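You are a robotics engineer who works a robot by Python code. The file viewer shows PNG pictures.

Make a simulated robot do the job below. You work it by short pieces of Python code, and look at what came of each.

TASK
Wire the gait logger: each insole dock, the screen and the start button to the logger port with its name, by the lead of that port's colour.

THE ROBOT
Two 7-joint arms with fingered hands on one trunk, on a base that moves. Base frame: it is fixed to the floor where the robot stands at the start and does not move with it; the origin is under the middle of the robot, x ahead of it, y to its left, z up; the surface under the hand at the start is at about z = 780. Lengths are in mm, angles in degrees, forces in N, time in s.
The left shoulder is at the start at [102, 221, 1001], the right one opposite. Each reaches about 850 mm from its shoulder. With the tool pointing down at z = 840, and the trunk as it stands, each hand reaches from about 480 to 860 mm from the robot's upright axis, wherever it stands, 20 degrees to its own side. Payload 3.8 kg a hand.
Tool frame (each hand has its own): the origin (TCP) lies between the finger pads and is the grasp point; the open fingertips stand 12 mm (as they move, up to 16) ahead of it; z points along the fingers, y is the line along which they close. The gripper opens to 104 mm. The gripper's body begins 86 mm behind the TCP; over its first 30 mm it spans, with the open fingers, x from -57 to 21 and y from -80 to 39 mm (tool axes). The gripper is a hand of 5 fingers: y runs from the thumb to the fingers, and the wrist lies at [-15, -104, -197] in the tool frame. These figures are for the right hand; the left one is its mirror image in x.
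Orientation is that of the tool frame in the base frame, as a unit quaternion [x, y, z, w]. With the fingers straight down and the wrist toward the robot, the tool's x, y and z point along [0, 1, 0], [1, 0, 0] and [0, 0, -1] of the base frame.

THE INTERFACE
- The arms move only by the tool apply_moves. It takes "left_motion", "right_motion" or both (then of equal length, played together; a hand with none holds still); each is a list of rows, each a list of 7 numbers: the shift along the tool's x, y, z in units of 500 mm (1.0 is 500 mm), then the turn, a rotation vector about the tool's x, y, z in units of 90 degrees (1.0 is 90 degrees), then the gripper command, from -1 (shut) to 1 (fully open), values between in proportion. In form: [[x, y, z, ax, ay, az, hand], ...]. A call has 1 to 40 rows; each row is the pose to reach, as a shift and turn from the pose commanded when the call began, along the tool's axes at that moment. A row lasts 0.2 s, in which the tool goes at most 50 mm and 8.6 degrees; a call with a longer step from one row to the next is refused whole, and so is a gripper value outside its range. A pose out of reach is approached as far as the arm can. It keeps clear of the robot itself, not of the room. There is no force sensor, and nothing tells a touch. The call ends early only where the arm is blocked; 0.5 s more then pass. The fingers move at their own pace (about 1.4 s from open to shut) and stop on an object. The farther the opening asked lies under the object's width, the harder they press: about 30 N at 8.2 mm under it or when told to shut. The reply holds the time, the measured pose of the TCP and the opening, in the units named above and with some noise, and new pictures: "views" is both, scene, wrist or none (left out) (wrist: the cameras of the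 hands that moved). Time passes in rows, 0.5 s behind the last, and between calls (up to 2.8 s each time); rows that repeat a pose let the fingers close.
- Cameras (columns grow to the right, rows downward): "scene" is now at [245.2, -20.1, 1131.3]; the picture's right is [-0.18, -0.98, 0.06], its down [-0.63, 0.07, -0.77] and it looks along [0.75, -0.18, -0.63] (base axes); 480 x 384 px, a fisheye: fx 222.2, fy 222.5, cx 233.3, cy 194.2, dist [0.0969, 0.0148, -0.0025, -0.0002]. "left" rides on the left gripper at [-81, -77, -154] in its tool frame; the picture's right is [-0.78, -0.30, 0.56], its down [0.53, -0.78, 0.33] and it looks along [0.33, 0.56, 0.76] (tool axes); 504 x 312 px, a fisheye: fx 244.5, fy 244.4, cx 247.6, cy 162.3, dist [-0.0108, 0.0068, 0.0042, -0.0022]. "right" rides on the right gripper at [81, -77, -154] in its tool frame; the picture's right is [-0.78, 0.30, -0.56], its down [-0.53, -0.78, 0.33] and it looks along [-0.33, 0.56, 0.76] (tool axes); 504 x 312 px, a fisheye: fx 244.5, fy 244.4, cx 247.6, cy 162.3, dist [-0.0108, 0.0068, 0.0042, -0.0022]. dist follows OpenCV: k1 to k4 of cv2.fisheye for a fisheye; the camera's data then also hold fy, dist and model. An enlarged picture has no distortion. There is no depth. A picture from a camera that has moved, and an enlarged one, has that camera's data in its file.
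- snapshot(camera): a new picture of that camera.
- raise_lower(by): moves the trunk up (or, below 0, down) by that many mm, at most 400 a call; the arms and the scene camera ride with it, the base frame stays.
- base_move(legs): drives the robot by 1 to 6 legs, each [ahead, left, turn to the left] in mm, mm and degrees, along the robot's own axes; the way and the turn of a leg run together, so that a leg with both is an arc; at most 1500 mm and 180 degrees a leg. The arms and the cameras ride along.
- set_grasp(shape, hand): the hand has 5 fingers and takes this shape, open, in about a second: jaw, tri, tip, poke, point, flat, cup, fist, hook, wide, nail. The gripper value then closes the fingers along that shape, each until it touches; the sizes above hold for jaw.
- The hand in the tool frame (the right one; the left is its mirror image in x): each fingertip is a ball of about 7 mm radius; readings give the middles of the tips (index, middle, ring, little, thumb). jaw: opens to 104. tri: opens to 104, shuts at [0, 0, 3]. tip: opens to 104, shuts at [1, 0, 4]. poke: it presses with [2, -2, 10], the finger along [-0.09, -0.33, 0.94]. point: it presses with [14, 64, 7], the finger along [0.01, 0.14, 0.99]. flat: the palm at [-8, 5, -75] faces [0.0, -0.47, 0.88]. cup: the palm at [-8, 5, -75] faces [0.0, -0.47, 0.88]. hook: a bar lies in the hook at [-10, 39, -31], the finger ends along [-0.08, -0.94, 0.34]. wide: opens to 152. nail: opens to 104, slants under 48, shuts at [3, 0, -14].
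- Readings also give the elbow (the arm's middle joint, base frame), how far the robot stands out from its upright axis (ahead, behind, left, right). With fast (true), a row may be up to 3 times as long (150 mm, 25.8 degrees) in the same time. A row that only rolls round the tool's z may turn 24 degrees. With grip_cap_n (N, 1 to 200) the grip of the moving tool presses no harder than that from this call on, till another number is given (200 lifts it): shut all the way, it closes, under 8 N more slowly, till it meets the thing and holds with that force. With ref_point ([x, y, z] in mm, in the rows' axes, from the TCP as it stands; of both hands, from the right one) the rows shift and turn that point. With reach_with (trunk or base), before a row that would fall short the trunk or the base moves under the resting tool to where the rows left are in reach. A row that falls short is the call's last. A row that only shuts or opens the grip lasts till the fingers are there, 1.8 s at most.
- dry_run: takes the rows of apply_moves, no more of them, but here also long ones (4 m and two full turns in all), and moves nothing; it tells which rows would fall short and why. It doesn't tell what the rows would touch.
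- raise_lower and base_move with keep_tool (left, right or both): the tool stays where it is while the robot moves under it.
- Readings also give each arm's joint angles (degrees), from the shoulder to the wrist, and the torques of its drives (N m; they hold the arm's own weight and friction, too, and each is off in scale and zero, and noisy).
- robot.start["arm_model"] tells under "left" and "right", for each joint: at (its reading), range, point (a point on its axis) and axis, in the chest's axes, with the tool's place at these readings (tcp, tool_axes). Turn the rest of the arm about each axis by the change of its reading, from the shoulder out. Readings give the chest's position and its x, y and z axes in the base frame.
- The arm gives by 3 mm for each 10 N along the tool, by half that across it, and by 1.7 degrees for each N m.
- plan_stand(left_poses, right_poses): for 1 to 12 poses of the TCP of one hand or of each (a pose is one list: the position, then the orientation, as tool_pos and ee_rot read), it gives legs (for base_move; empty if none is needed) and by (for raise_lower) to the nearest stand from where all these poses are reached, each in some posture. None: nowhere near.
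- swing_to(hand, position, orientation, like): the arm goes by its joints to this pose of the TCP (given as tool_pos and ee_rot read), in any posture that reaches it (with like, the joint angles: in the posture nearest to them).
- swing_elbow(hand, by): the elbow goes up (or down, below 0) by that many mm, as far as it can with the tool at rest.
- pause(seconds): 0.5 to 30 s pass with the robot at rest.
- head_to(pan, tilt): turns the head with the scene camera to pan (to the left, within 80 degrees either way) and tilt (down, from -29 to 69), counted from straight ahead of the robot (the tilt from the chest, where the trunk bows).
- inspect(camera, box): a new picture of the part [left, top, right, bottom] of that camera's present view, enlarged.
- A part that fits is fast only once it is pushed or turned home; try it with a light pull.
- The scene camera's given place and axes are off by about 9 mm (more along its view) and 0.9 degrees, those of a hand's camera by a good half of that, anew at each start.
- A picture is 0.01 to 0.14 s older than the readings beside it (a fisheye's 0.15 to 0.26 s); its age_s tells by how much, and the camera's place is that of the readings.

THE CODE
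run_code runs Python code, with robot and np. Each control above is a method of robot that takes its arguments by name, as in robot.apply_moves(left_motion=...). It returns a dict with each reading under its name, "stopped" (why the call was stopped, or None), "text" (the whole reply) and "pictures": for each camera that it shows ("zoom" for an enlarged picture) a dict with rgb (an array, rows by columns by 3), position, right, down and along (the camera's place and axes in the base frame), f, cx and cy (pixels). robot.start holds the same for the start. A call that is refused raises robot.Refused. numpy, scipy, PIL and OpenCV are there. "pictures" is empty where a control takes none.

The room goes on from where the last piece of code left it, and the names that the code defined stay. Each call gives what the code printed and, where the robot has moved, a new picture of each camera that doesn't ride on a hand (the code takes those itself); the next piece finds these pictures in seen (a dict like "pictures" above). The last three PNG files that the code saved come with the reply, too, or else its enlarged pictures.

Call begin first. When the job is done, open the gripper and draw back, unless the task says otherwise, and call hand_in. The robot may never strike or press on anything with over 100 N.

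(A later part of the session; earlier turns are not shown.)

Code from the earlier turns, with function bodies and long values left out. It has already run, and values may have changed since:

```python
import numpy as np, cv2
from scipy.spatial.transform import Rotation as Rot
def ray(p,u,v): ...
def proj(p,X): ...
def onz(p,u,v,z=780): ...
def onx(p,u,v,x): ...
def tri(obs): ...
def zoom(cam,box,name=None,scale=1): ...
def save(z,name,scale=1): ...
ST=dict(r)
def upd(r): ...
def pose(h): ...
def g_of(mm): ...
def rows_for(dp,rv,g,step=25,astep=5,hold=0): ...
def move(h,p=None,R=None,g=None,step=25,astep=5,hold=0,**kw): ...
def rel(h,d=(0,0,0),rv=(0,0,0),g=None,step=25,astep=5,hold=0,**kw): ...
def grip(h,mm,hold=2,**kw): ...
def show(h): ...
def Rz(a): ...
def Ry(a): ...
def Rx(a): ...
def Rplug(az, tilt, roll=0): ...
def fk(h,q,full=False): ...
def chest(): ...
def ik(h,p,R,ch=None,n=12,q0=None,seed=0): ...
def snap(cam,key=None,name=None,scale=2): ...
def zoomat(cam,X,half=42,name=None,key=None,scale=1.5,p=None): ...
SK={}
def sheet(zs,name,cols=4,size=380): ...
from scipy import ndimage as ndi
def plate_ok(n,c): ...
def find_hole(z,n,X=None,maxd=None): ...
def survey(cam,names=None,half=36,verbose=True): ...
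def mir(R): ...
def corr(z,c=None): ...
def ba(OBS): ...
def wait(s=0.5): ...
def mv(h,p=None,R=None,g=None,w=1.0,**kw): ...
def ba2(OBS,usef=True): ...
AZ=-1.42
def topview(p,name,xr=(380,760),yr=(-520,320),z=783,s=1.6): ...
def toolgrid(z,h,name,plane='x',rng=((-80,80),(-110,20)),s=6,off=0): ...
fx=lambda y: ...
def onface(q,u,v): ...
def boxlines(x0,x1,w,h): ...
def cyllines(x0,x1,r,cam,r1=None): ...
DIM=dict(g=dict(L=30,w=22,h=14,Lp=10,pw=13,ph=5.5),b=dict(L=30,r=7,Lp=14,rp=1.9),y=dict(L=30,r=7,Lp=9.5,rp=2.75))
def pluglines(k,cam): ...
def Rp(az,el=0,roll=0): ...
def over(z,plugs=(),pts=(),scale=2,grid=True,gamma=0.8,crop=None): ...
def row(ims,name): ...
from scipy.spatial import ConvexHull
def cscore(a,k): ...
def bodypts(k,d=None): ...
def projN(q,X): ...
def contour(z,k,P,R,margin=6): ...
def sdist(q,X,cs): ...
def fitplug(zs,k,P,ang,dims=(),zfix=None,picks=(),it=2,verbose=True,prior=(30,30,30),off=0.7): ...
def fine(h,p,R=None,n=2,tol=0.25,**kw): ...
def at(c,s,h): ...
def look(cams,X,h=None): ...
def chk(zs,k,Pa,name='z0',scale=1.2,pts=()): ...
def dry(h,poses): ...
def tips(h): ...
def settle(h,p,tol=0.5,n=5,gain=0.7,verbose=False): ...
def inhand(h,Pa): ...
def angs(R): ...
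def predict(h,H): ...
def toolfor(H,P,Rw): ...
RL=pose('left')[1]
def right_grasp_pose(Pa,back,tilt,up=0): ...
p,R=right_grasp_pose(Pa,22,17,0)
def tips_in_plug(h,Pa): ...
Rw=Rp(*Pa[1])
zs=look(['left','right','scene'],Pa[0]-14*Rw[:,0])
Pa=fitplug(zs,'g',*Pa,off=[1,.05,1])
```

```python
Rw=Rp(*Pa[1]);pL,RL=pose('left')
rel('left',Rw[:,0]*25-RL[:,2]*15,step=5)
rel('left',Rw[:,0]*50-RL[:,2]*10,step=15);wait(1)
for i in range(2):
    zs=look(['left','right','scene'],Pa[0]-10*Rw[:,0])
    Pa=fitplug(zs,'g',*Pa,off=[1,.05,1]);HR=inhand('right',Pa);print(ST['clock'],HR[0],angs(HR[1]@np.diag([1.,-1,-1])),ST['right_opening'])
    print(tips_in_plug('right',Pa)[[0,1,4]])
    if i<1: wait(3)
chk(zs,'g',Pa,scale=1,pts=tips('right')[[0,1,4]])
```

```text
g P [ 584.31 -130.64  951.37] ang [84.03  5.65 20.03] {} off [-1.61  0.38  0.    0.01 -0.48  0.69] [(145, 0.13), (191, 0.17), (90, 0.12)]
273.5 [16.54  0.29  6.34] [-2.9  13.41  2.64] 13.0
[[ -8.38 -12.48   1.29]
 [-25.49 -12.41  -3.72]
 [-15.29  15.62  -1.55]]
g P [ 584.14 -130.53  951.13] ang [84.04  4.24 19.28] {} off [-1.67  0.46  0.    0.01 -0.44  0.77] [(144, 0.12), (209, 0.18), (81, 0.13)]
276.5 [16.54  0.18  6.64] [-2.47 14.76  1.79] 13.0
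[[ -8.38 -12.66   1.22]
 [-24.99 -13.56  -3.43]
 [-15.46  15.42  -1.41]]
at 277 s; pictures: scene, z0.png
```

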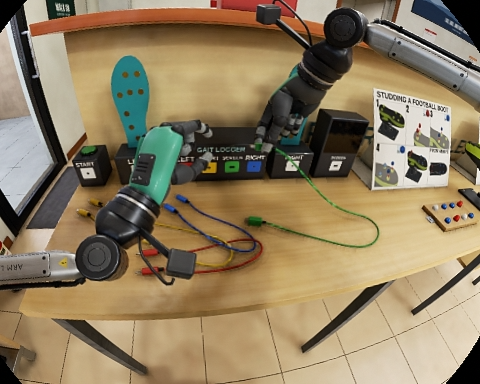

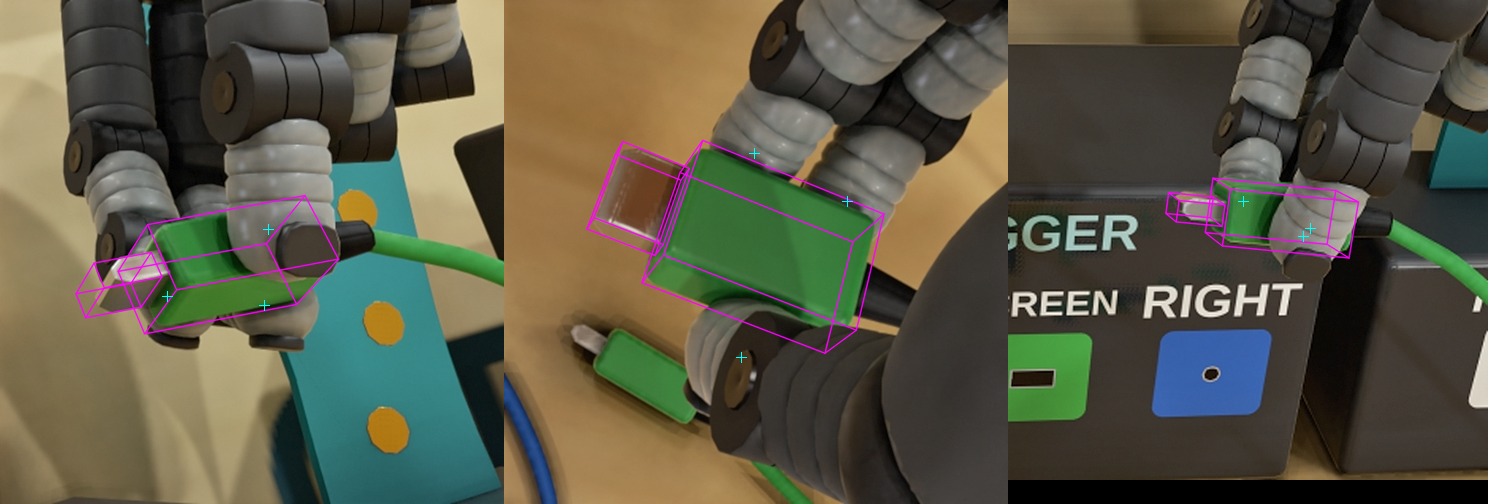

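```python
HS=[((0,0,-5),20),((-15,0,-55),48),((-15,-10,-95),46),((-15,-50,-125),44),((-15,-70,-150),42),((-15,-104,-197),50),((88,-86,-171),21),((45,-88,-167),14)]
def spheres(h,p,R,elb=None,skip=0):
    m=np.array([1,1,1]) if h=='right' else np.array([-1,1,1])
    S=[(p+R@(np.array(c)*m),r) for c,r in HS[skip:]]
    if elb is not None:
        w=p+R@(np.array([-15,-104,-197])*m)
        S+=[(w+(np.array(elb)-w)*t,48) for t in(.2,.4,.6,.8,1)]
    return S
# boxes in row frame (u ahead of socket faces, v along row, z)
BOX=dict(table=(-335,140,-2000,300,700,782.3),wall=(115,200,-2000,295,700,1150),logger=(0,100,-210,25,782,890),dockL=(0,80,50,165,782,872),dockR=(0,80,-348,-230,782,872),start=(0,75,205,282,782,885),screen=(0,70,-488,-362,782,970),insL=(45,60,62,158,870,1100),insR=(45,60,-335,-238,870,1100),card=(-80,100,-900,-500,782,1050))
def rowframe():
    a=np.radians(AZ);o=SK['Lr']-Rz(AZ)@np.array([0,-5.7,825]);return o,Rz(AZ)
def clear(S,extra={}):
    o,R=rowframe();best=(1e9,'')
    for i,(c,r) in enumerate(S):
        c=R.T@(c-o)
        for n,b in {**BOX,**extra}.items():
            d=np.linalg.norm(np.maximum(0,np.maximum(np.array(b[0::2])-c,c-np.array(b[1::2]))))-r
            if d<best[0]: best=(round(d,1),n,i)
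    return best
def sclear(A,B): return min(np.linalg.norm(a-b)-r-s for a,r in A for b,s in B)
def seg_clear(a,b,S):
    d=b-a;return min(np.linalg.norm(a+d*np.clip((c-a)@d/(d@d),0,1)-c)-r for c,r in S)
CAML=dict(p=np.array([-81,-77,-154.]),A=np.array([[-0.78,-0.30,0.56],[0.53,-0.78,0.33],[0.33,0.56,0.76]]).T)
def viewplan(X,vdir,rS,n=6000,seed=0,dmin=230,top=4,wd=0.06):
    rs=np.random.RandomState(seed);vdir=np.array(vdir,float);vdir/=np.linalg.norm(vdir);cp,cR=chest();sh=cp+cR@np.array([39.6,221.1,0.2]);C=[]
    extra=dict(leads=(-335,0,-600,300,782,815),plugs=(-90,0,-450,270,782,845))
    R0=pose('left')[1]
    for i in range(n):
        v=vdir+rs.randn(3)*0.13;v/=np.linalg.norm(v);d=rs.uniform(dmin,520);c=X+v*d
        hx=np.radians(rs.uniform(15,44));vy=np.radians(rs.uniform(-18,18))
        t=CAML['A']@np.array([np.sin(hx)*np.cos(vy),np.sin(vy),np.cos(hx)*np.cos(vy)]);t/=np.linalg.norm(t)
        R=Rot.from_rotvec(-v*rs.uniform(-np.pi,np.pi)).as_matrix()@Rot.align_vectors([-v],[t])[0].as_matrix()
        p=c-R@CAML['p'];w=p+R@np.array([15,-104,-197])
        if np.linalg.norm(w-sh)>585 or np.linalg.norm(w-sh)<300: continue
        dR=np.degrees(Rot.from_matrix(R@Rplug(80,-50,-30).T).magnitude())
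        if dR>80: continue
        C.append((np.degrees(np.arccos(v@vdir))+wd*d+0.05*dR,p,R,c))
    C.sort(key=lambda x:x[0]);out=[]
    for cost,p,R,c in C[:600]:
        S=spheres('left',p,R)
        if clear(S,extra)[0]<20 or sclear(S,rS)<35: continue
        o=ik('left',p,R,n=1,q0=ST['left_joint angles'])
        if not o or o[0][0]<8: continue
        S=spheres('left',p,R,o[0][2])
        if clear(S,extra)[0]<15: continue
        out.append((p,R,c,o[0]))
        if len(out)>=top: break
    for p,R,c,o in out: print('tcp',p,'cam',c,'dir',(c-X)/np.linalg.norm(c-X),round(np.linalg.norm(c-X)),'q',np.round(o[1]))
    return out
def plug_at(n,gap,k): # pose of the body's front face with the tip 'gap' before the socket face
    return SK[n]-Rz(AZ)[:,0]*(gap+DIM[k]['Lp'])
Rs=Rp(AZ,0,0)
for gap in [60,5,-10]:
    p,R=toolfor(HR,plug_at('Sc',gap,'g'),Rs);print(gap,p,clear(spheres('right',p,R)[5:]))
r=dry('right',[toolfor(HR,[590,-300,920],Rp(45,0,10)),toolfor(HR,[620,-427,880],Rs),toolfor(HR,plug_at('Sc',60,'g'),Rs),toolfor(HR,plug_at('Sc',-10,'g'),Rs)])
p,R=toolfor(HR,plug_at('Sc',5,'g'),Rs)
rS=spheres('right',p,R,[200,-480,1050])+spheres('right',*toolfor(HR,plug_at('Sc',60,'g'),Rs))
V=viewplan(SK['Sc'],[-0.4,0.9,0.2],rS)
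```

```text
60 [ 619.5  -423.91  827.69] (np.float64(44.8), 'screen', 1)
5 [ 674.48 -425.28  827.69] (np.float64(12.1), 'insR', 1)
-10 [ 689.48 -425.65  827.69] (np.float64(-2.8), 'insR', 1)
every row is in reach
right fingertips at the last pose, as now bent (base frame): [[698.0, -440.0, 827.0], [682.0, -440.0, 822.0], [649.0, -417.0, 884.0], [636.0, -416.0, 886.0], [691.0, -411.0, 825.0]]
tcp [ 691.33 -202.15  956.38] cam [ 547.01 -106.09  877.95] dir [-0.44  0.89  0.14] 362 q [ 104.   10. -100.   67. -100.  -35.  160.]
tcp [ 699.99 -207.84  929.32] cam [ 533.71 -120.39  899.13] dir [-0.48  0.85  0.2 ] 360 q [ 90.  10. -78.  71. -89.  -9. 140.]
tcp [ 672.95 -167.59  913.49] cam [531.07 -40.83 916.07] dir [-0.41  0.89  0.21] 434 q [ 99.  19. -82.  75. -35.  15.  88.]
tcp [ 688.71 -153.49  918.72] cam [523.41 -60.75 901.93] dir [-0.44  0.88  0.18] 417 q [ 96.  21. -88.  80. -92. -16. 161.]
at 277 s; pictures: scene
```

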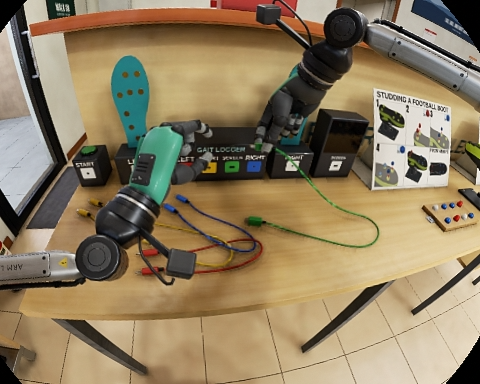

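```python
upd(robot.set_grasp(shape='fist',hand='left'))
mv('right',*toolfor(HR,[570,-300,920],Rp(50,0,10)),step=12,w=0)
mv('right',*toolfor(HR,[600,-427,860],Rs),step=12);show('right')
I=[zoomat('left',[760,-285,980],75),zoomat('scene',[760,-285,980],55)]
row([over(z,scale=1.5) for z in I],'z0')
```

```text
right [ 584.9 -423.2  861.3] x [ 0.97 -0.06  0.25] y [-0.07 -1.    0.03] z [ 0.25 -0.04 -0.97] open 13.6 q [-40.1, 116.7, 58.7, 101.9, 64.2, -98.6, 131.7] elb [241.3, -471.9, 1074.9]
at 285 s; pictures: scene, z0.png
```

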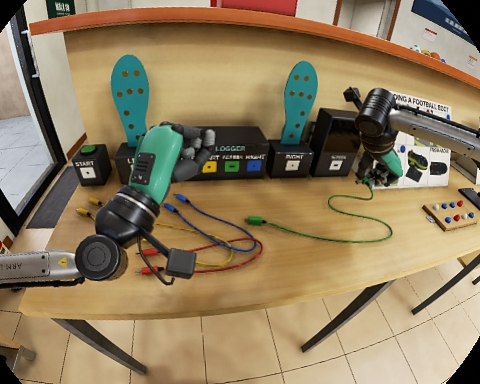

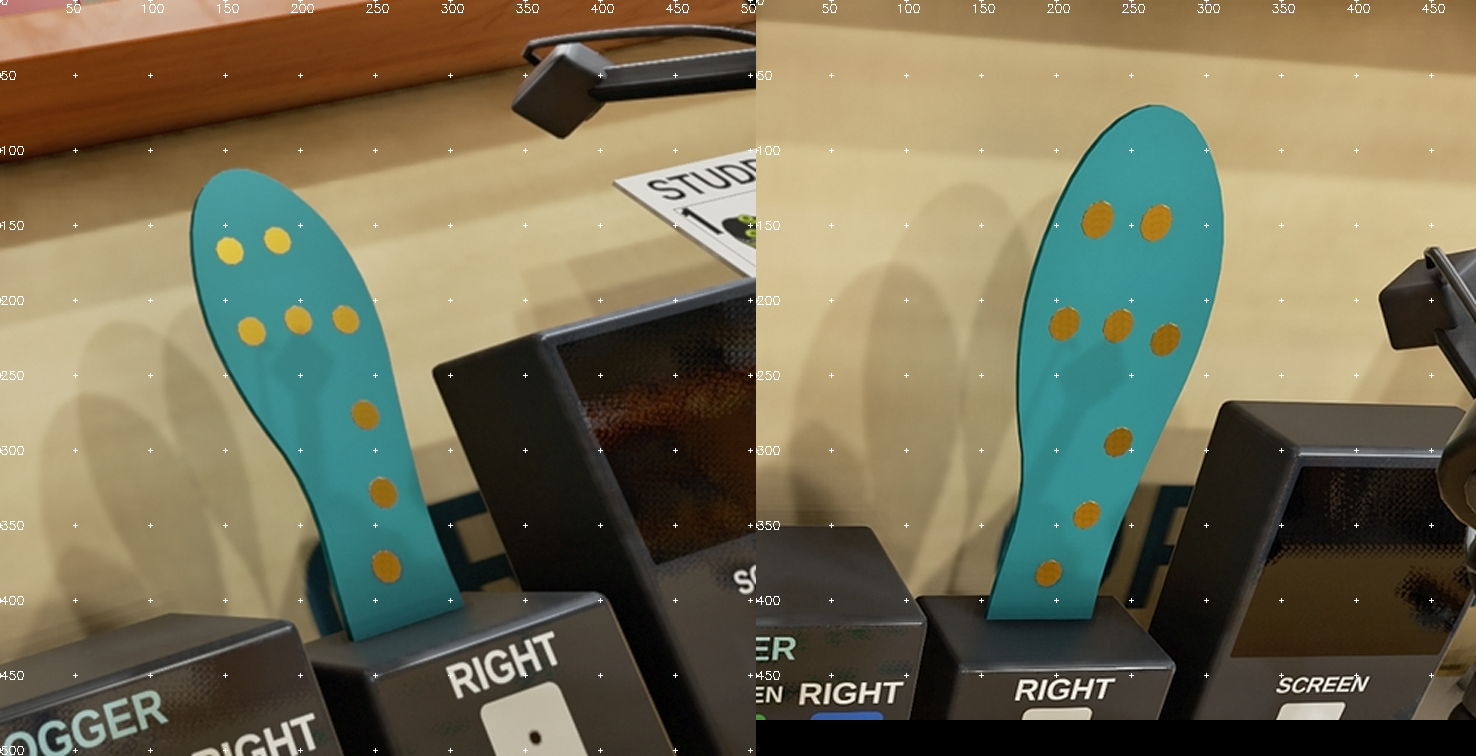

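```python
for a,b in [((185,160),(267,148)),((230,213),(273,226)),((257,378),(195,382)),((361,225),(362,299))]:
    print(tri([(corr(I[0]),*a),(corr(I[1]),*b)]))
print(onx(corr(I[1]),305,200,768))
def pathclear(h,p,R,n=10,extra={},skip=0):
    p0,R0=pose(h);rv=Rot.from_matrix(R0.T@R).as_rotvec();o='left' if h=='right' else 'right';oS=spheres(o,*pose(o),ST[o+'_elbow'])
    Ss=[spheres(h,p0+(np.array(p)-p0)*t,R0@Rot.from_rotvec(rv*t).as_matrix(),skip=skip) for t in np.linspace(0,1,n)]
    return min(clear(S,extra) for S in Ss),round(min(sclear(S,oS) for S in Ss))
for v in V:
    print(pathclear('left',v[0],v[1]));dry('left',[(v[0],v[1])])
```

```text
(array([ 759.35, -298.11, 1044.7 ]), [np.float64(1.1376673991289776), np.float64(1.1376673991291064)])
(array([ 759.34, -317.11,  999.53]), [np.float64(0.9514638757930762), np.float64(0.9514638757932706)])
(array([ 760.51, -290.25,  888.89]), [np.float64(0.7042552801708835), np.float64(0.7042552801708697)])
(array([ 715.23, -371.15,  966.58]), [np.float64(1.5813500737748742), np.float64(1.5813500737750141)])
[ 768.   -338.98 1014.57]
((np.float64(49.2), 'logger', 1), 121)
every row is in reach
left fingertips at the last pose, as now bent (base frame): [[649.0, -163.0, 957.0], [659.0, -153.0, 963.0], [667.0, -140.0, 969.0], [672.0, -130.0, 975.0], [660.0, -208.0, 964.0]]
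((np.float64(24.6), 'logger', 0), 127)
every row is in reach
left fingertips at the last pose, as now bent (base frame): [[657.0, -173.0, 944.0], [668.0, -163.0, 948.0], [675.0, -149.0, 953.0], [681.0, -139.0, 958.0], [673.0, -217.0, 944.0]]
((np.float64(31.1), 'logger', 0), 142)
every row is in reach
left fingertips at the last pose, as now bent (base frame): [[639.0, -130.0, 939.0], [651.0, -124.0, 946.0], [661.0, -115.0, 954.0], [669.0, -109.0, 962.0], [644.0, -175.0, 926.0]]
((np.float64(22.1), 'logger', 0), 169)
every row is in reach
left fingertips at the last pose, as now bent (base frame): [[650.0, -115.0, 935.0], [661.0, -105.0, 937.0], [670.0, -92.0, 940.0], [677.0, -82.0, 943.0], [663.0, -160.0, 938.0]]
at 285 s; pictures: scene
```

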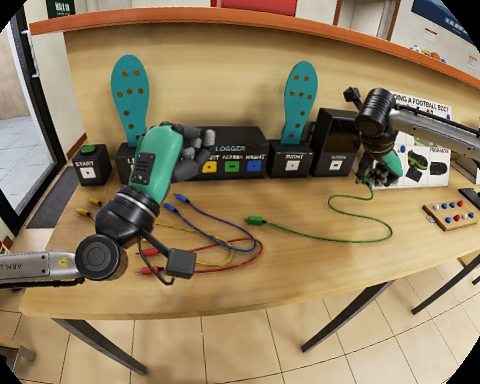

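```python
BOX['insL']=(49,60,62,158,870,1100);BOX['insR']=(49,60,-338,-238,870,1100)
mv('left',V[0][0],V[0][1],step=15,w=0);show('left')
mv('right',*toolfor(HR,plug_at('Sc',45,'g'),Rs),step=8);show('right')
def anchor(z,n,c):
    # shift the view so that the hole seen at c falls on SK[n]
    q=corr(z);o,d=ray(q,*c);D=SK[n]-o;e=D-(D@d)*d
    z=dict(z);z['position']=np.array(z['position'])+e;return z,e
def rel_report(n,k,Pa):
    Rw=Rp(*Pa[1]);tip=Rz(AZ).T@(Pa[0]+Rw[:,0]*DIM[k]['Lp']-SK[n])
    print(f'{n}: tip (ahead,left,up)',tip,'yaw,pitch,roll',Pa[1]-[AZ,0,0]);return tip
def measure(n,k,cams=('right','left','scene'),name='z0',extra=(),keep=None,scale=1):
    global HR,MZ
    Pa=predict('right',HR);Rw=Rp(*Pa[1]);rear=Pa[0]-Rw[:,0]*30;X=(rear+SK[n]+Rw[:,0]*8)/2
    hs=np.linalg.norm(rear-SK[n])/2+12;zs=[];off=[]
    for c in cams:
        z=look([c],X,{c:hs})[0];h=find_hole(z,n,maxd=4)
        if h is not None:
            z,e=anchor(z,n,h);ANC[c]=e;print('  ',c,'anchor',e);off.append(0.12 if c!='scene' else 0.25)
        else:
            z=dict(z);z['position']=np.array(z['position'])+ANC.get(c,0);print('  ',c,'no hole');off.append(0.5 if c in ANC else 1.2)
        zs.append(z)
    zs+=list(extra);off+=[0.12]*len(extra)
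    Pa=fitplug(zs,k,*Pa,off=off,prior=(5,5,5) );MZ=zs
    H=inhand('right',Pa);print('   in hand',H[0],angs(H[1]@np.diag([1.,-1,-1])),'open',ST['right_opening'])
    HR=H
    tip=rel_report(n,k,Pa)
    row([over(z,[(k,Pa[0],Rp(*Pa[1]))],scale=scale,grid=False,pts=[SK[n]]) for z in zs],name)
    return Pa,tip
ANC={}
Pa,tip=measure('Sc','g')
```

```text
left [ 690.8 -203.1  955.5] x [0.68 0.56 0.47] y [-0.24 -0.44  0.87] z [ 0.69 -0.7  -0.17] open 0.0 q [106.0, 9.4, -104.7, 66.6, -95.9, -38.2, 159.6] elb [390.1, 241.4, 986.5]
right [ 632.7 -425.5  827.6] x [ 0.97 -0.06  0.25] y [-0.07 -1.    0.02] z [ 0.25 -0.03 -0.97] open 13.4 q [-48.0, 124.7, 59.2, 89.1, 64.8, -91.1, 131.0] elb [276.1, -447.6, 1066.3]
   right no hole
   left no hole
   scene no hole
g P [ 649.58 -427.62  826.4 ] ang [-4.41 -1.74 -0.57] {} off [-0.18  0.5   0.1   0.28  0.41  1.49] [(112, 0.24), (68, 0.14), (64, 0.29)]
   in hand [16.11  0.97  5.5 ] [ 0.58 16.5   0.29] open 13.4
Sc: tip (ahead,left,up) [-47.52  -2.52   0.59] yaw,pitch,roll [-2.99 -1.74 -0.57]
at 291 s; pictures: scene, z0.png
```

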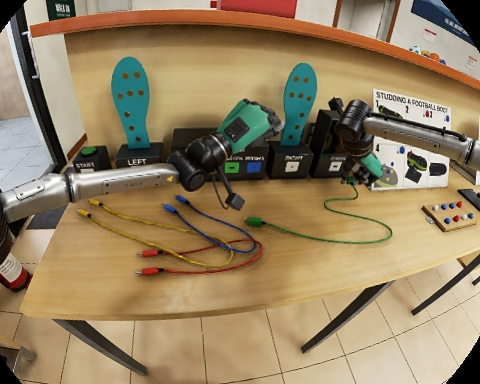

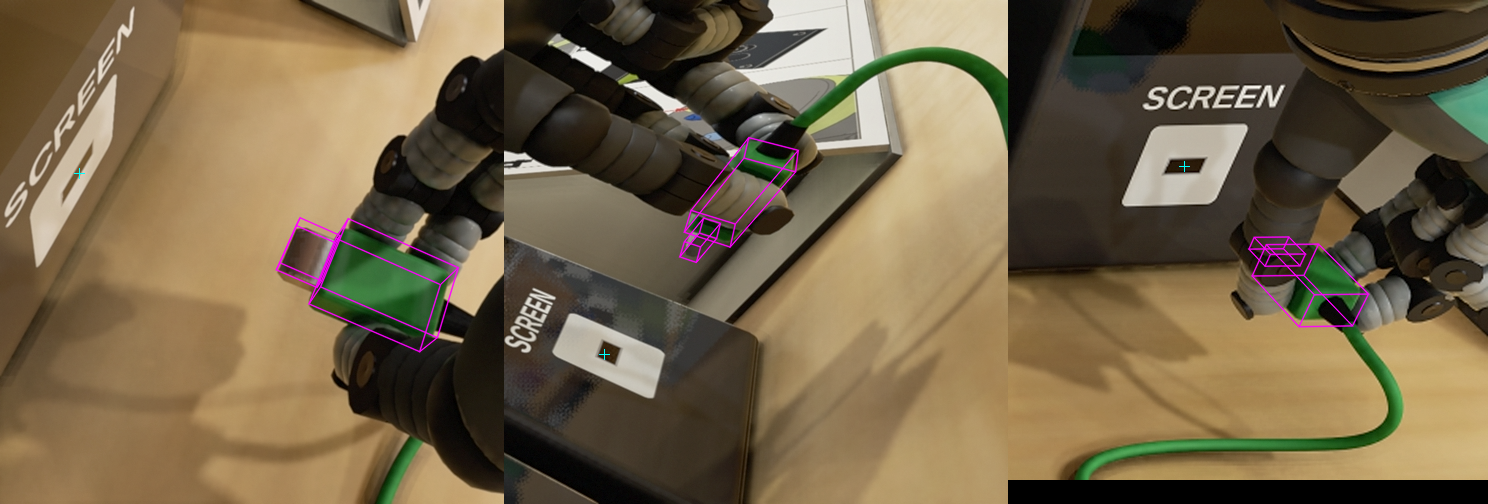

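```python
def warp(z,O,ex,ey,rx,ry,s):
    q=corr(z);a=np.arange(rx[0]*s,rx[1]*s+1)/s;b=np.arange(ry[0]*s,ry[1]*s+1)/s;A,B=np.meshgrid(a,b)
    D=O+A[...,None]*ex+B[...,None]*ey-q['position'];w=D@q['along']
    return cv2.remap(z['rgb'],(q['cx']+q['f']*(D@q['right'])/w).astype('f4'),(q['cy']+q['f']*(D@q['down'])/w).astype('f4'),cv2.INTER_CUBIC)
def hole2(z,n,ret=False):
    s=10;ex=-Rz(AZ)[:,1];ey=np.array([0,0,-1.])
    q=corr(z);v=q['position']-SK[n]
    if -(v@Rz(AZ)[:,0])/np.linalg.norm(v)<0.1: return (None,None) if ret else None
    im=warp(z,SK[n],ex,ey,(-22,22),(-20,20),s);f=cv2.GaussianBlur(im.astype('f4'),(0,0),1.0)
    yy,xx=np.mgrid[-200:201,-220:221]/s
    rect=n in('Sc','Lg');hw,hh=(6.6,2.9) if rect else ((3.1,3.1) if n in('St','Ly') else (2.1,2.1))
    V=f.max(2);best=None
    ker=((abs(xx)<hw)&(abs(yy)<hh)) if rect else (np.hypot(xx,yy)<hw)
    d=ndi.distance_transform_edt(~ker)/s;ring=(d>1.0)&(d<3.0)
    K=(ring/ring.sum()-ker/ker.sum()).astype('f4')[100:301,100:341]
    r=cv2.filter2D(V,-1,K,borderType=cv2.BORDER_REPLICATE);r[np.hypot(xx,yy)>7]=-1e9
    j,i=np.unravel_index(r.argmax(),r.shape);cx,cy=xx[j,i],yy[j,i]
    dd=np.roll(np.roll(d,j-200,0),i-220,1);pl=np.median(f[(dd>1.0)&(dd<3.0)],0);ho=np.median(f[dd==0],0)
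    u=(f-ho)@(pl-ho)/((pl-ho)@(pl-ho));ringv=u[(dd>1.0)&(dd<3.0)]
    m=(u<0.35)&(dd<1.2);lab,N=ndi.label(m);m=ndi.binary_fill_holes(lab==lab[j,i]) if lab[j,i] else m
    good=r.max()>25 and np.percentile(ringv,3)>0.45 and 0.6<m.sum()/ker.sum()<1.5
    cx,cy=xx[m].mean(),yy[m].mean()
    c=proj(q,SK[n]+cx*ex+cy*ey) if good else None
    if ret:
        print('  hole',z['cam'],round(cx,2),round(cy,2),'size',np.ptp(xx[m]),np.ptp(yy[m]),good,round(float(r.max())),round(m.sum()/ker.sum(),2))
        im=im.copy();cv2.drawMarker(im,(int(220+cx*s),int(200+cy*s)),(255,0,255),cv2.MARKER_CROSS,11,1);return c,im
    return c
row([hole2(z,'Sc',True)[1] for z in MZ],'z0')
zs=look(['left'],Pa[0]+Rs[:,0]*0,{'left':25})+look(['right'],Pa[0],{'right':20})
row([over(z,[('g',Pa[0],Rp(*Pa[1]))],scale=1.5,grid=False,crop=(Pa[0],20)) for z in zs],'z1')
row([over(z,[],scale=1.5,grid=False,crop=(Pa[0],20)) for z in zs],'z2')
```

```text
hole right -0.51 -1.4 size 13.2 5.3 True 98 0.91
  hole left 3.03 1.11 size 13.2 5.6 True 140 1.0
  hole scene 0.19 -0.01 size 13.399999999999999 5.8 True 154 1.02
at 291 s; pictures: z0.png, z1.png, z2.png
```

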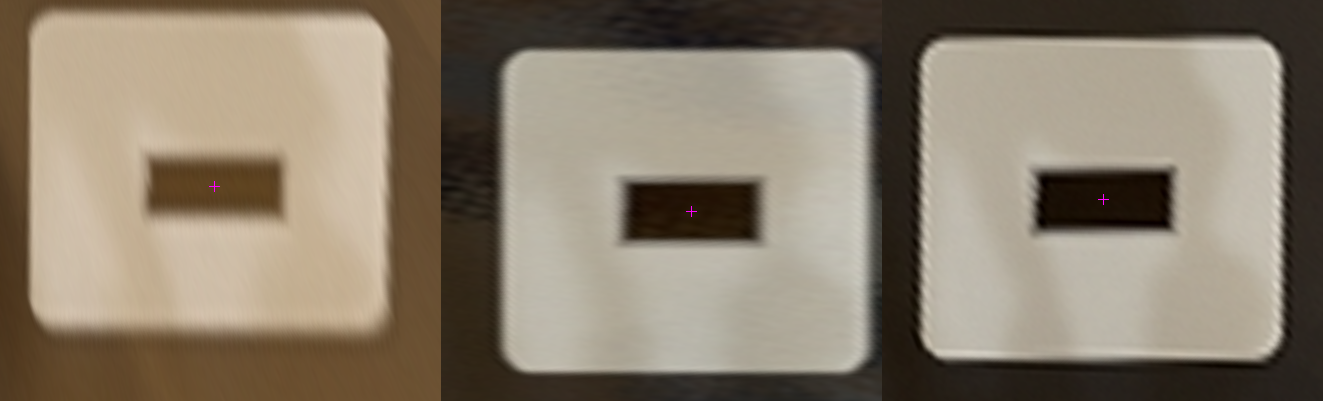

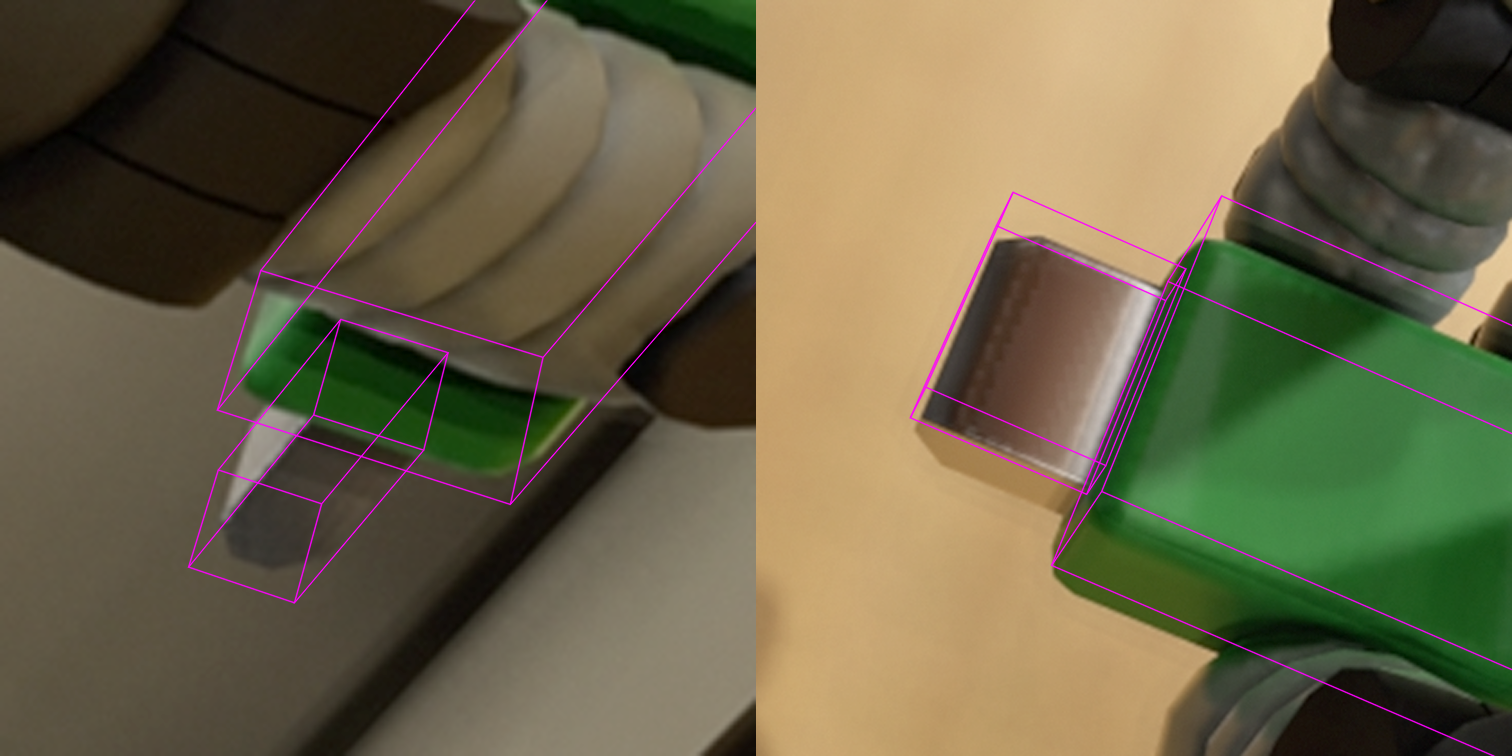

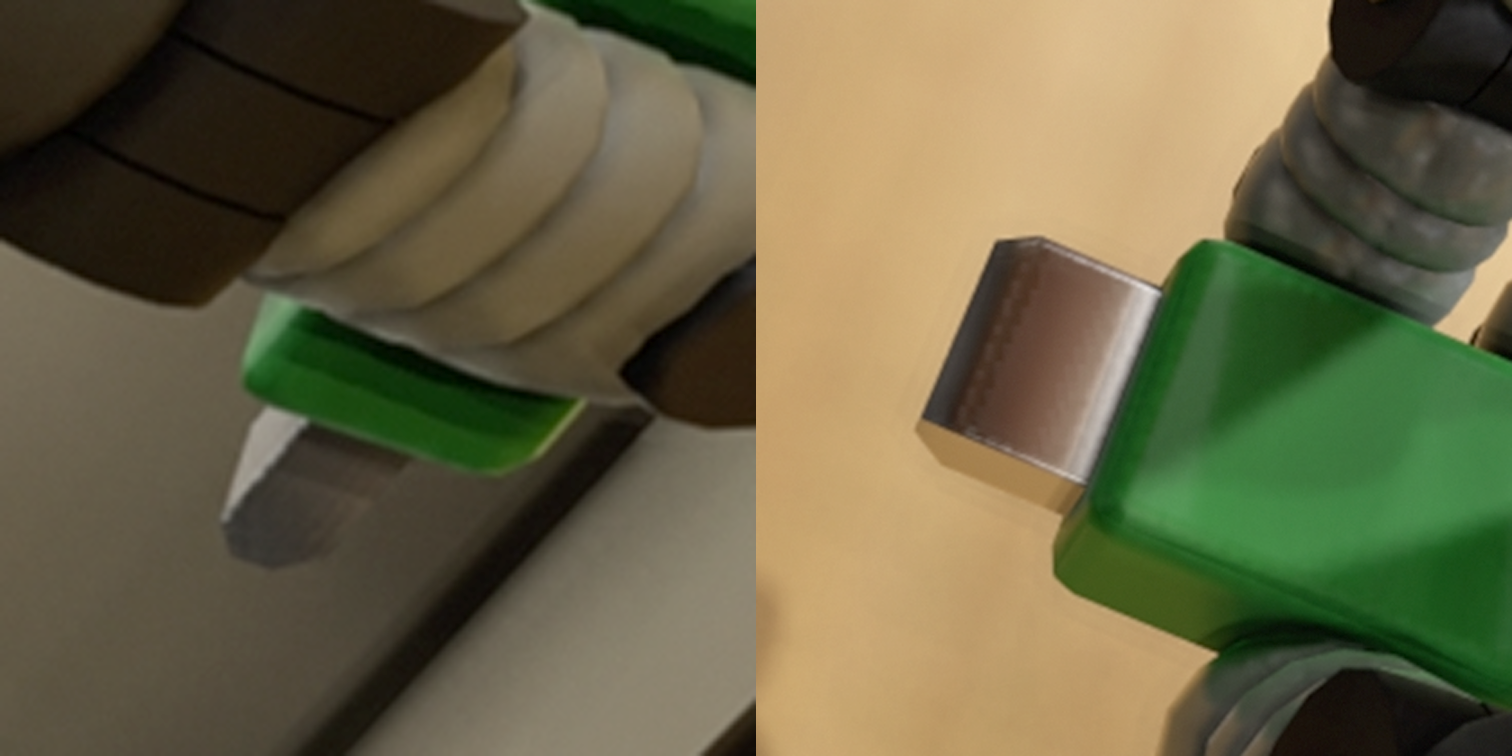

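```python
def find_hole_old(*a,**k): pass
find_hole_v1=find_hole
def find_hole(z,n,X=None,maxd=None): return hole2(z,n)
Pa,tip=measure('Sc','g')
def goto_gap(n,k,gap,rot=True,tol=0.4,nn=4,dy=0,dz=0,step=5,Rw=None):
    # uses the in-hand pose HR
    Rw=Rp(AZ,0,0) if Rw is None else Rw
    tipT=SK[n]+Rz(AZ)@np.array([-gap,dy,dz])
    if rot: mv('right',*toolfor(HR,tipT-Rw[:,0]*DIM[k]['Lp'],Rw),step=step,astep=2,w=0.7)
    def tipnow():
        p,R=pose('right');return p+R@(HR[0]+HR[1][:,0]*DIM[k]['Lp'])
    for i in range(nn):
        e=tipT-tipnow();el=Rz(AZ).T@e
        if np.hypot(el[1],el[2])<tol and abs(el[0])<1.0: break
        rel('right',e*(0.75 if np.linalg.norm(e)<2.5 else 1),step=step);wait(0.6)
    print('goto err',Rz(AZ).T@(tipnow()-tipT),i)
goto_gap('Sc','g',30)
Pa,tip=measure('Sc','g')
goto_gap('Sc','g',12)
Pa,tip=measure('Sc','g',name='z1')
```

```text
right anchor [-0.27  0.08 -0.09]
   left anchor [1.34 0.59 0.74]
   scene anchor [ 0.08  0.13 -0.06]
g P [ 649.93 -426.18  827.64] ang [-5.14 -2.09 -0.65] {} off [-0.19 -0.05  0.01 -0.27 -0.45  0.19] [(114, 0.33), (67, 0.16), (67, 0.3)]
   in hand [16.68 -0.47  4.34] [ 1.33 16.87  0.02] open 13.4
Sc: tip (ahead,left,up) [-47.21  -1.19   1.77] yaw,pitch,roll [-3.72 -2.09 -0.65]
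goto err [ 0.21 -0.41 -0.86] 3
   right anchor [ 0.31  0.51 -0.19]
   left anchor [1.32 0.58 0.73]
   scene anchor [0.08 0.08 0.02]
g P [ 667.43 -425.13  824.17] ang [-1.12  0.2   1.45] {} off [-0.17 -0.06  0.03 -0.21 -0.25  0.16] [(133, 0.41), (77, 0.16), (65, 0.22)]
   in hand [16.65 -1.86  4.83] [ 1.21 16.6   1.68] open 13.6
Sc: tip (ahead,left,up) [-29.72   0.99  -1.3 ] yaw,pitch,roll [0.3  0.2  1.45]
goto err [-1.68  0.31  1.26] 3
   right no hole
   left anchor [1.33 0.58 0.79]
   scene no hole
g P [ 685.39 -426.99  825.08] ang [-0.99  0.38  0.04] {} off [-0.21 -0.3   0.05 -0.02 -0.24 -0.2 ] [(158, 0.34), (96, 0.09), (67, 0.18)]
   in hand [18.03 -1.07  7.02] [ 0.68 16.21  1.42] open 13.3
Sc: tip (ahead,left,up) [-11.72  -0.4   -0.36] yaw,pitch,roll [0.43 0.38 0.04]
at 304 s; pictures: scene, z0.png, z1.png
```

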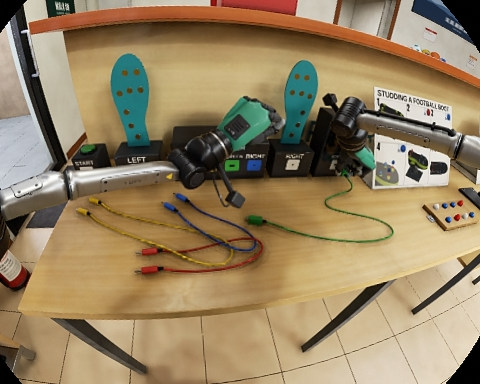

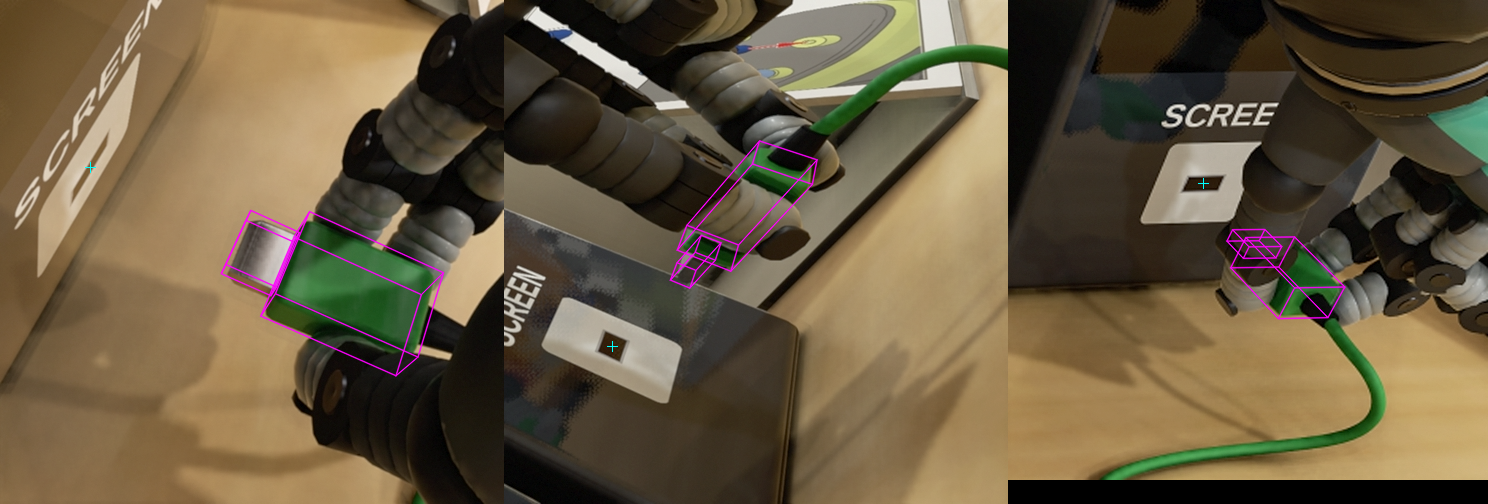

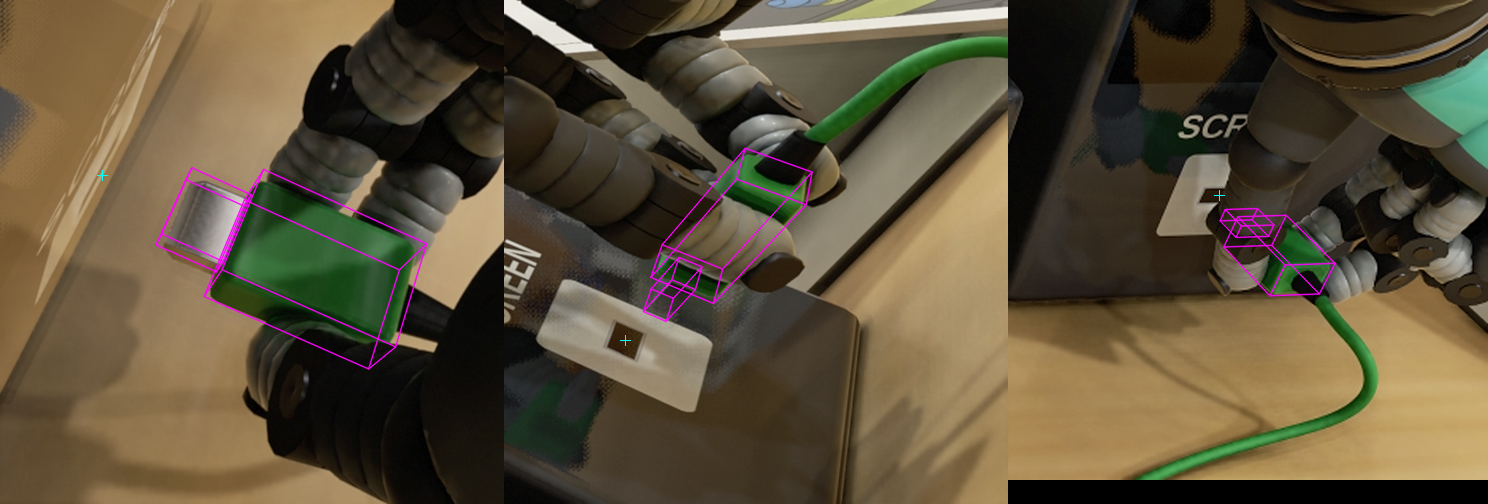

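```python
def nudge(d,step=3,w=0.7,**kw):
    p0=pose('right')[0];r=rel('right',Rz(AZ)@np.array(d,float),step=step,**kw);wait(w);print('nudge',np.array(d),'read',Rz(AZ).T@(pose('right')[0]-p0),'tq',ST['right_joint torques']);return r
nudge([9,-tip[1],-tip[2]])
Pa,tip=measure('Sc','g')
def contours_view(name='z1'):
    ims=[]
    for z,(cs,s) in zip(MZ,fitplug.CS):
        a=cv2.resize(z['rgb'],None,fx=2,fy=2,interpolation=cv2.INTER_CUBIC);a=np.clip(255*(a/255.)**.75,0,255).astype('u1')
        for c in cs: cv2.circle(a,(int(c[0]*2+1),int(c[1]*2+1)),1,(255,0,255),-1)
        ims.append(a[200:850,200:850])
    row(ims,name)
contours_view()
```

```text
nudge [9.   0.4  0.36] read [9.47 1.14 0.9 ] tq [18.48, 2.69, 8.62, -2.39, -1.08, -0.13, 0.0]
   right no hole
   left no hole
   scene no hole
g P [ 693.7  -425.76  824.48] ang [ 0.81 -0.11 -1.11] {} off [ 0.15 -0.46  0.38  0.1  -0.15 -0.03] [(161, 0.36), (108, 0.11), (62, 0.22)]
   in hand [16.46 -1.43  8.12] [-1.21 16.64  0.81] open 13.5
Sc: tip (ahead,left,up) [-3.45  1.35 -1.05] yaw,pitch,roll [ 2.23 -0.11 -1.11]
at 306 s; pictures: scene, z0.png, z1.png
```

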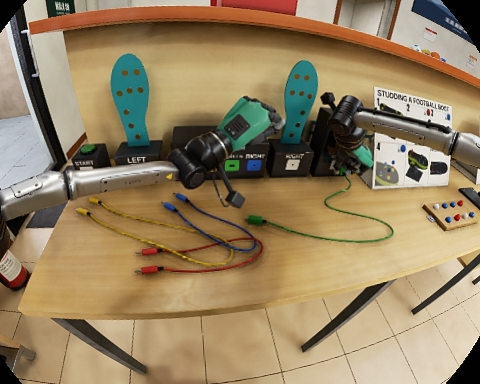

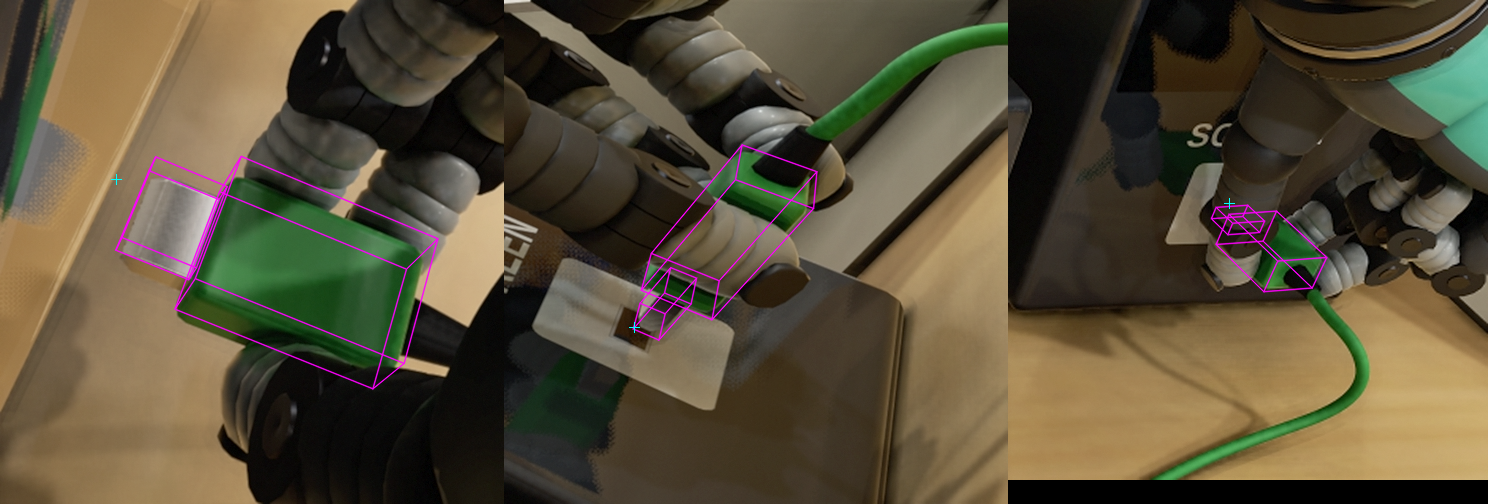

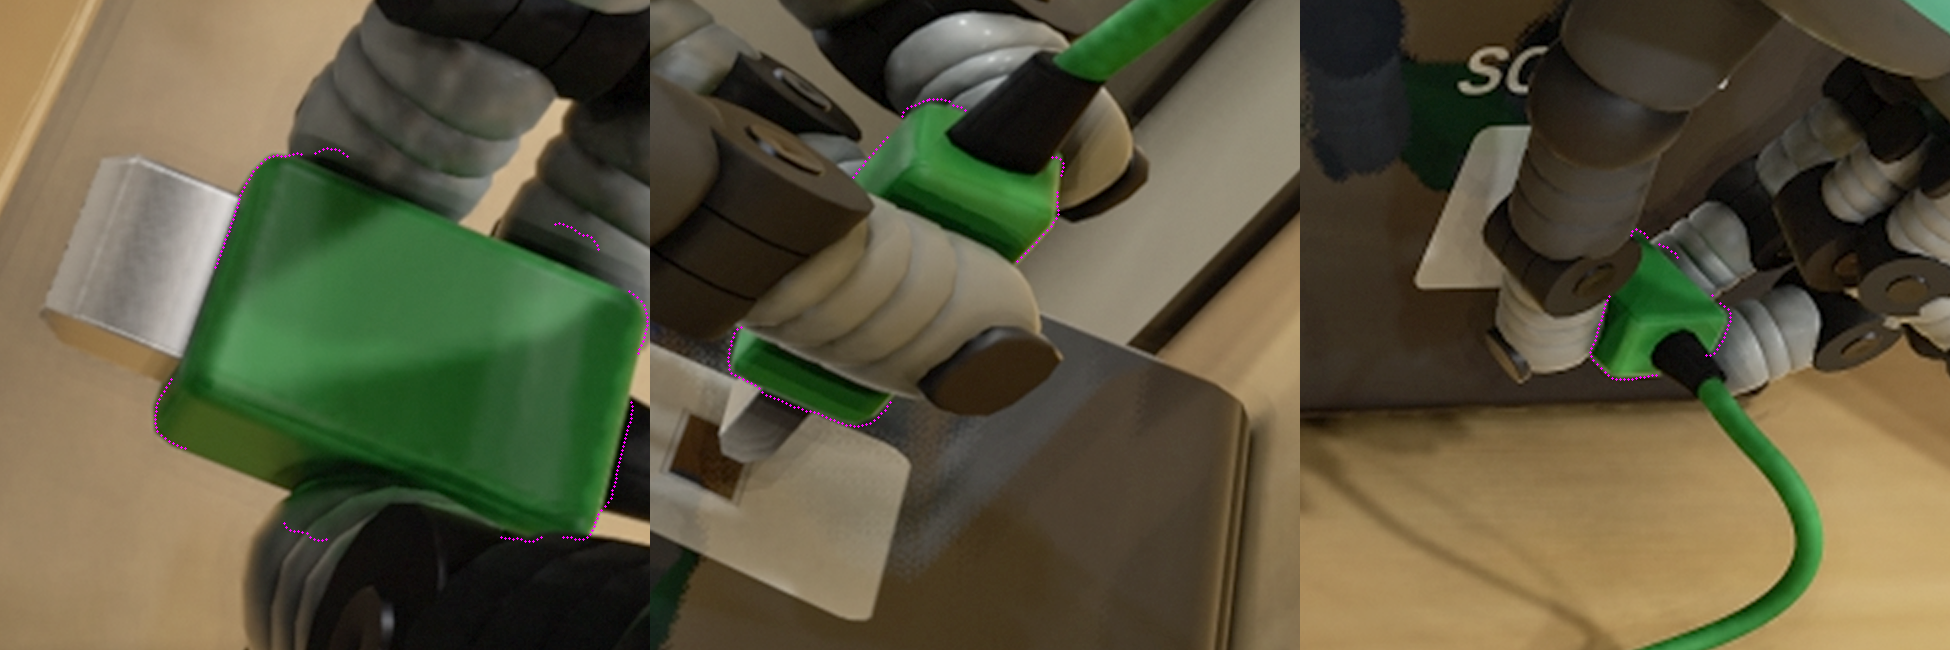

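```python
def excess(a,k):
    a=a.astype('f4');r,g,b=a[...,0],a[...,1],a[...,2]
    if k=='g': return g-np.maximum(r,b)
    if k=='b': return b-np.maximum(r,0.85*g)
    if k=='r': return r-1.6*g
    if k=='y': return g-2.2*b-np.maximum(0,0.62*r-g)*2
def contour(z,k,P,R,margin=None):
    margin=margin or MARG[0]
    q=corr(z);s=q['f']/((P-q['position'])@q['along'])
    a=z['rgb'].astype('f4');E=cv2.GaussianBlur(excess(a,k),(0,0),max(0.8,0.12*s));Vv=cv2.GaussianBlur(a.max(2),(0,0),1.0)
    gy,gx=np.gradient(cv2.GaussianBlur(E,(0,0),max(0.8,0.15*s)))
    uv=projN(q,P+bodypts(k)@R.T);hv=uv[ConvexHull(uv).vertices];hv=np.vstack([hv,hv[:1]])
    L=np.r_[0,np.cumsum(np.linalg.norm(np.diff(hv,axis=0),axis=1))];t=np.arange(0,L[-1],0.45*s)
    f=lambda t:np.c_[np.interp(t%L[-1],L,hv[:,0]),np.interp(t%L[-1],L,hv[:,1])]
    pts=f(t);tg=f(t+.2*s)-f(t-.2*s);nr=np.c_[tg[:,1],-tg[:,0]];nr/=np.linalg.norm(nr,axis=1)[:,None]
    if ((pts-pts.mean(0))*nr).sum()<0: nr=-nr
    w=np.arange(-margin-0.8,margin+0.8,0.05);S=pts[:,None]+nr[:,None]*w[None,:,None]*s
    sm=lambda I,S:ndi.map_coordinates(I,[S[...,1],S[...,0]],order=1,mode='nearest')
    e=sm(E,S);v=sm(Vv,S);g=-np.gradient(e,axis=1);g[:,:16]=0;g[:,-16:]=0;out=[]
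    for i in range(len(pts)):
        lo=np.minimum.accumulate(e[i][::-1])[::-1]
        ok=np.r_[e[i][14:]<0.16*v[i][14:]+4,np.zeros(14,bool)]
        gi=g[i]*ok;j=gi.argmax()
        if gi[j]<=0 or j<=16 or j>=len(w)-17: continue
        ins,outs=e[i,j-14],e[i,j+14]
        if ins<0.2*v[i,j-14] or ins-outs<14: continue
        c=S[i,j]
        if c.min()<3 or c[0]>a.shape[1]-4 or c[1]>a.shape[0]-4: continue
        gv=-np.array([sm(gx,c[None])[0],sm(gy,c[None])[0]])
        if gv@nr[i]<0.96*np.linalg.norm(gv): continue
        out.append(c)
    return np.array(out).reshape(-1,2),s
MARG=[2.0]
def plate(z,n,verbose=False):
    s=10;ex=-Rz(AZ)[:,1];ey=np.array([0,0,-1.]);q=corr(z);v=q['position']-SK[n]
    if -(v@Rz(AZ)[:,0])/np.linalg.norm(v)<0.1: return None
    im=warp(z,SK[n],ex,ey,(-26,26),(-24,24),s).astype('f4');f=cv2.GaussianBlur(im,(0,0),1.2)
    V=f.max(2) if n[0]!='L' or n=='Le' else f.max(2)-f.min(2)
    if n[0]!='L' or n=='Le': V=f.min(2)
    res={}
    for side,A,c0,hw,span,cc in[('l',V[:,::-1],260,18,12,240),('r',V,260,18,12,240),('t',V.T[:,::-1],240,16,14,260),('b',V.T,240,16,14,260)]:
        xs=[]
        for t in range(cc-span*s,cc+span*s,3):
            pr=A[t,c0+(hw-5)*s:c0+(hw+5)*s];g=-np.gradient(pr);j=g[12:-12].argmax()+12
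            if pr[j-10]-pr[j+10]>35 and pr[j-10]>1.45*pr[j+10]:
                m=(pr[j-10]+pr[j+10])/2;seg=pr[j-10:j+11];xs.append(hw-5+(j-10+np.interp(-m,-np.minimum.accumulate(seg),np.arange(21)))/s)
        xs=np.array(xs)
        if len(xs)>=18:
            cnt=(np.abs(xs[:,None]-xs)<0.18).sum(1);m=np.abs(xs-xs[cnt.argmax()])<0.25
            if m.sum()>=18: res[side]=(round(float(xs[m].mean()),2),int(m.sum()))
    if verbose: print('  plate',z['cam'],res)
    def comb(a,b,h):
        e=[(-(res[a][0]-h),res[a][1])] if a in res else []
        e+=[(res[b][0]-h,res[b][1])] if b in res else []
        if not e: return None
        if len(e)==2 and abs(e[0][0]-e[1][0])>0.8: return max(e,key=lambda x:x[1])[0]
        return np.mean([x[0] for x in e])
    cx,cy=comb('l','r',18),comb('t','b',16)
    if cx is None or cy is None: return None
    return proj(q,SK[n]+cx*ex+cy*ey)
def find_hole(z,n,X=None,maxd=None):
    c=hole2(z,n)
    return c if c is not None else plate(z,n,True)
Pa,tip=measure('Sc','g');contours_view()
```

```text
right no hole
  plate left {'l': (16.01, 80), 'r': (20.58, 55), 't': (15.02, 94), 'b': (17.23, 94)}
   left anchor [1.04 0.42 0.82]
  plate scene {'l': (18.21, 80), 't': (16.12, 19), 'b': (16.03, 44)}
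   scene anchor [-0.1  -0.13  0.02]
g P [ 693.02 -425.16  824.88] ang [ 1.02 -0.1   0.87] {} off [ 1.42 -0.83 -0.01  0.17  0.3   0.25] [(151, 0.26), (105, 0.13), (84, 0.06)]
   in hand [15.93 -2.02  7.52] [-1.43 16.64  2.85] open 13.5
Sc: tip (ahead,left,up) [-4.14  1.97 -0.65] yaw,pitch,roll [ 2.44 -0.1   0.87]
at 306 s; pictures: z0.png, z1.png
```

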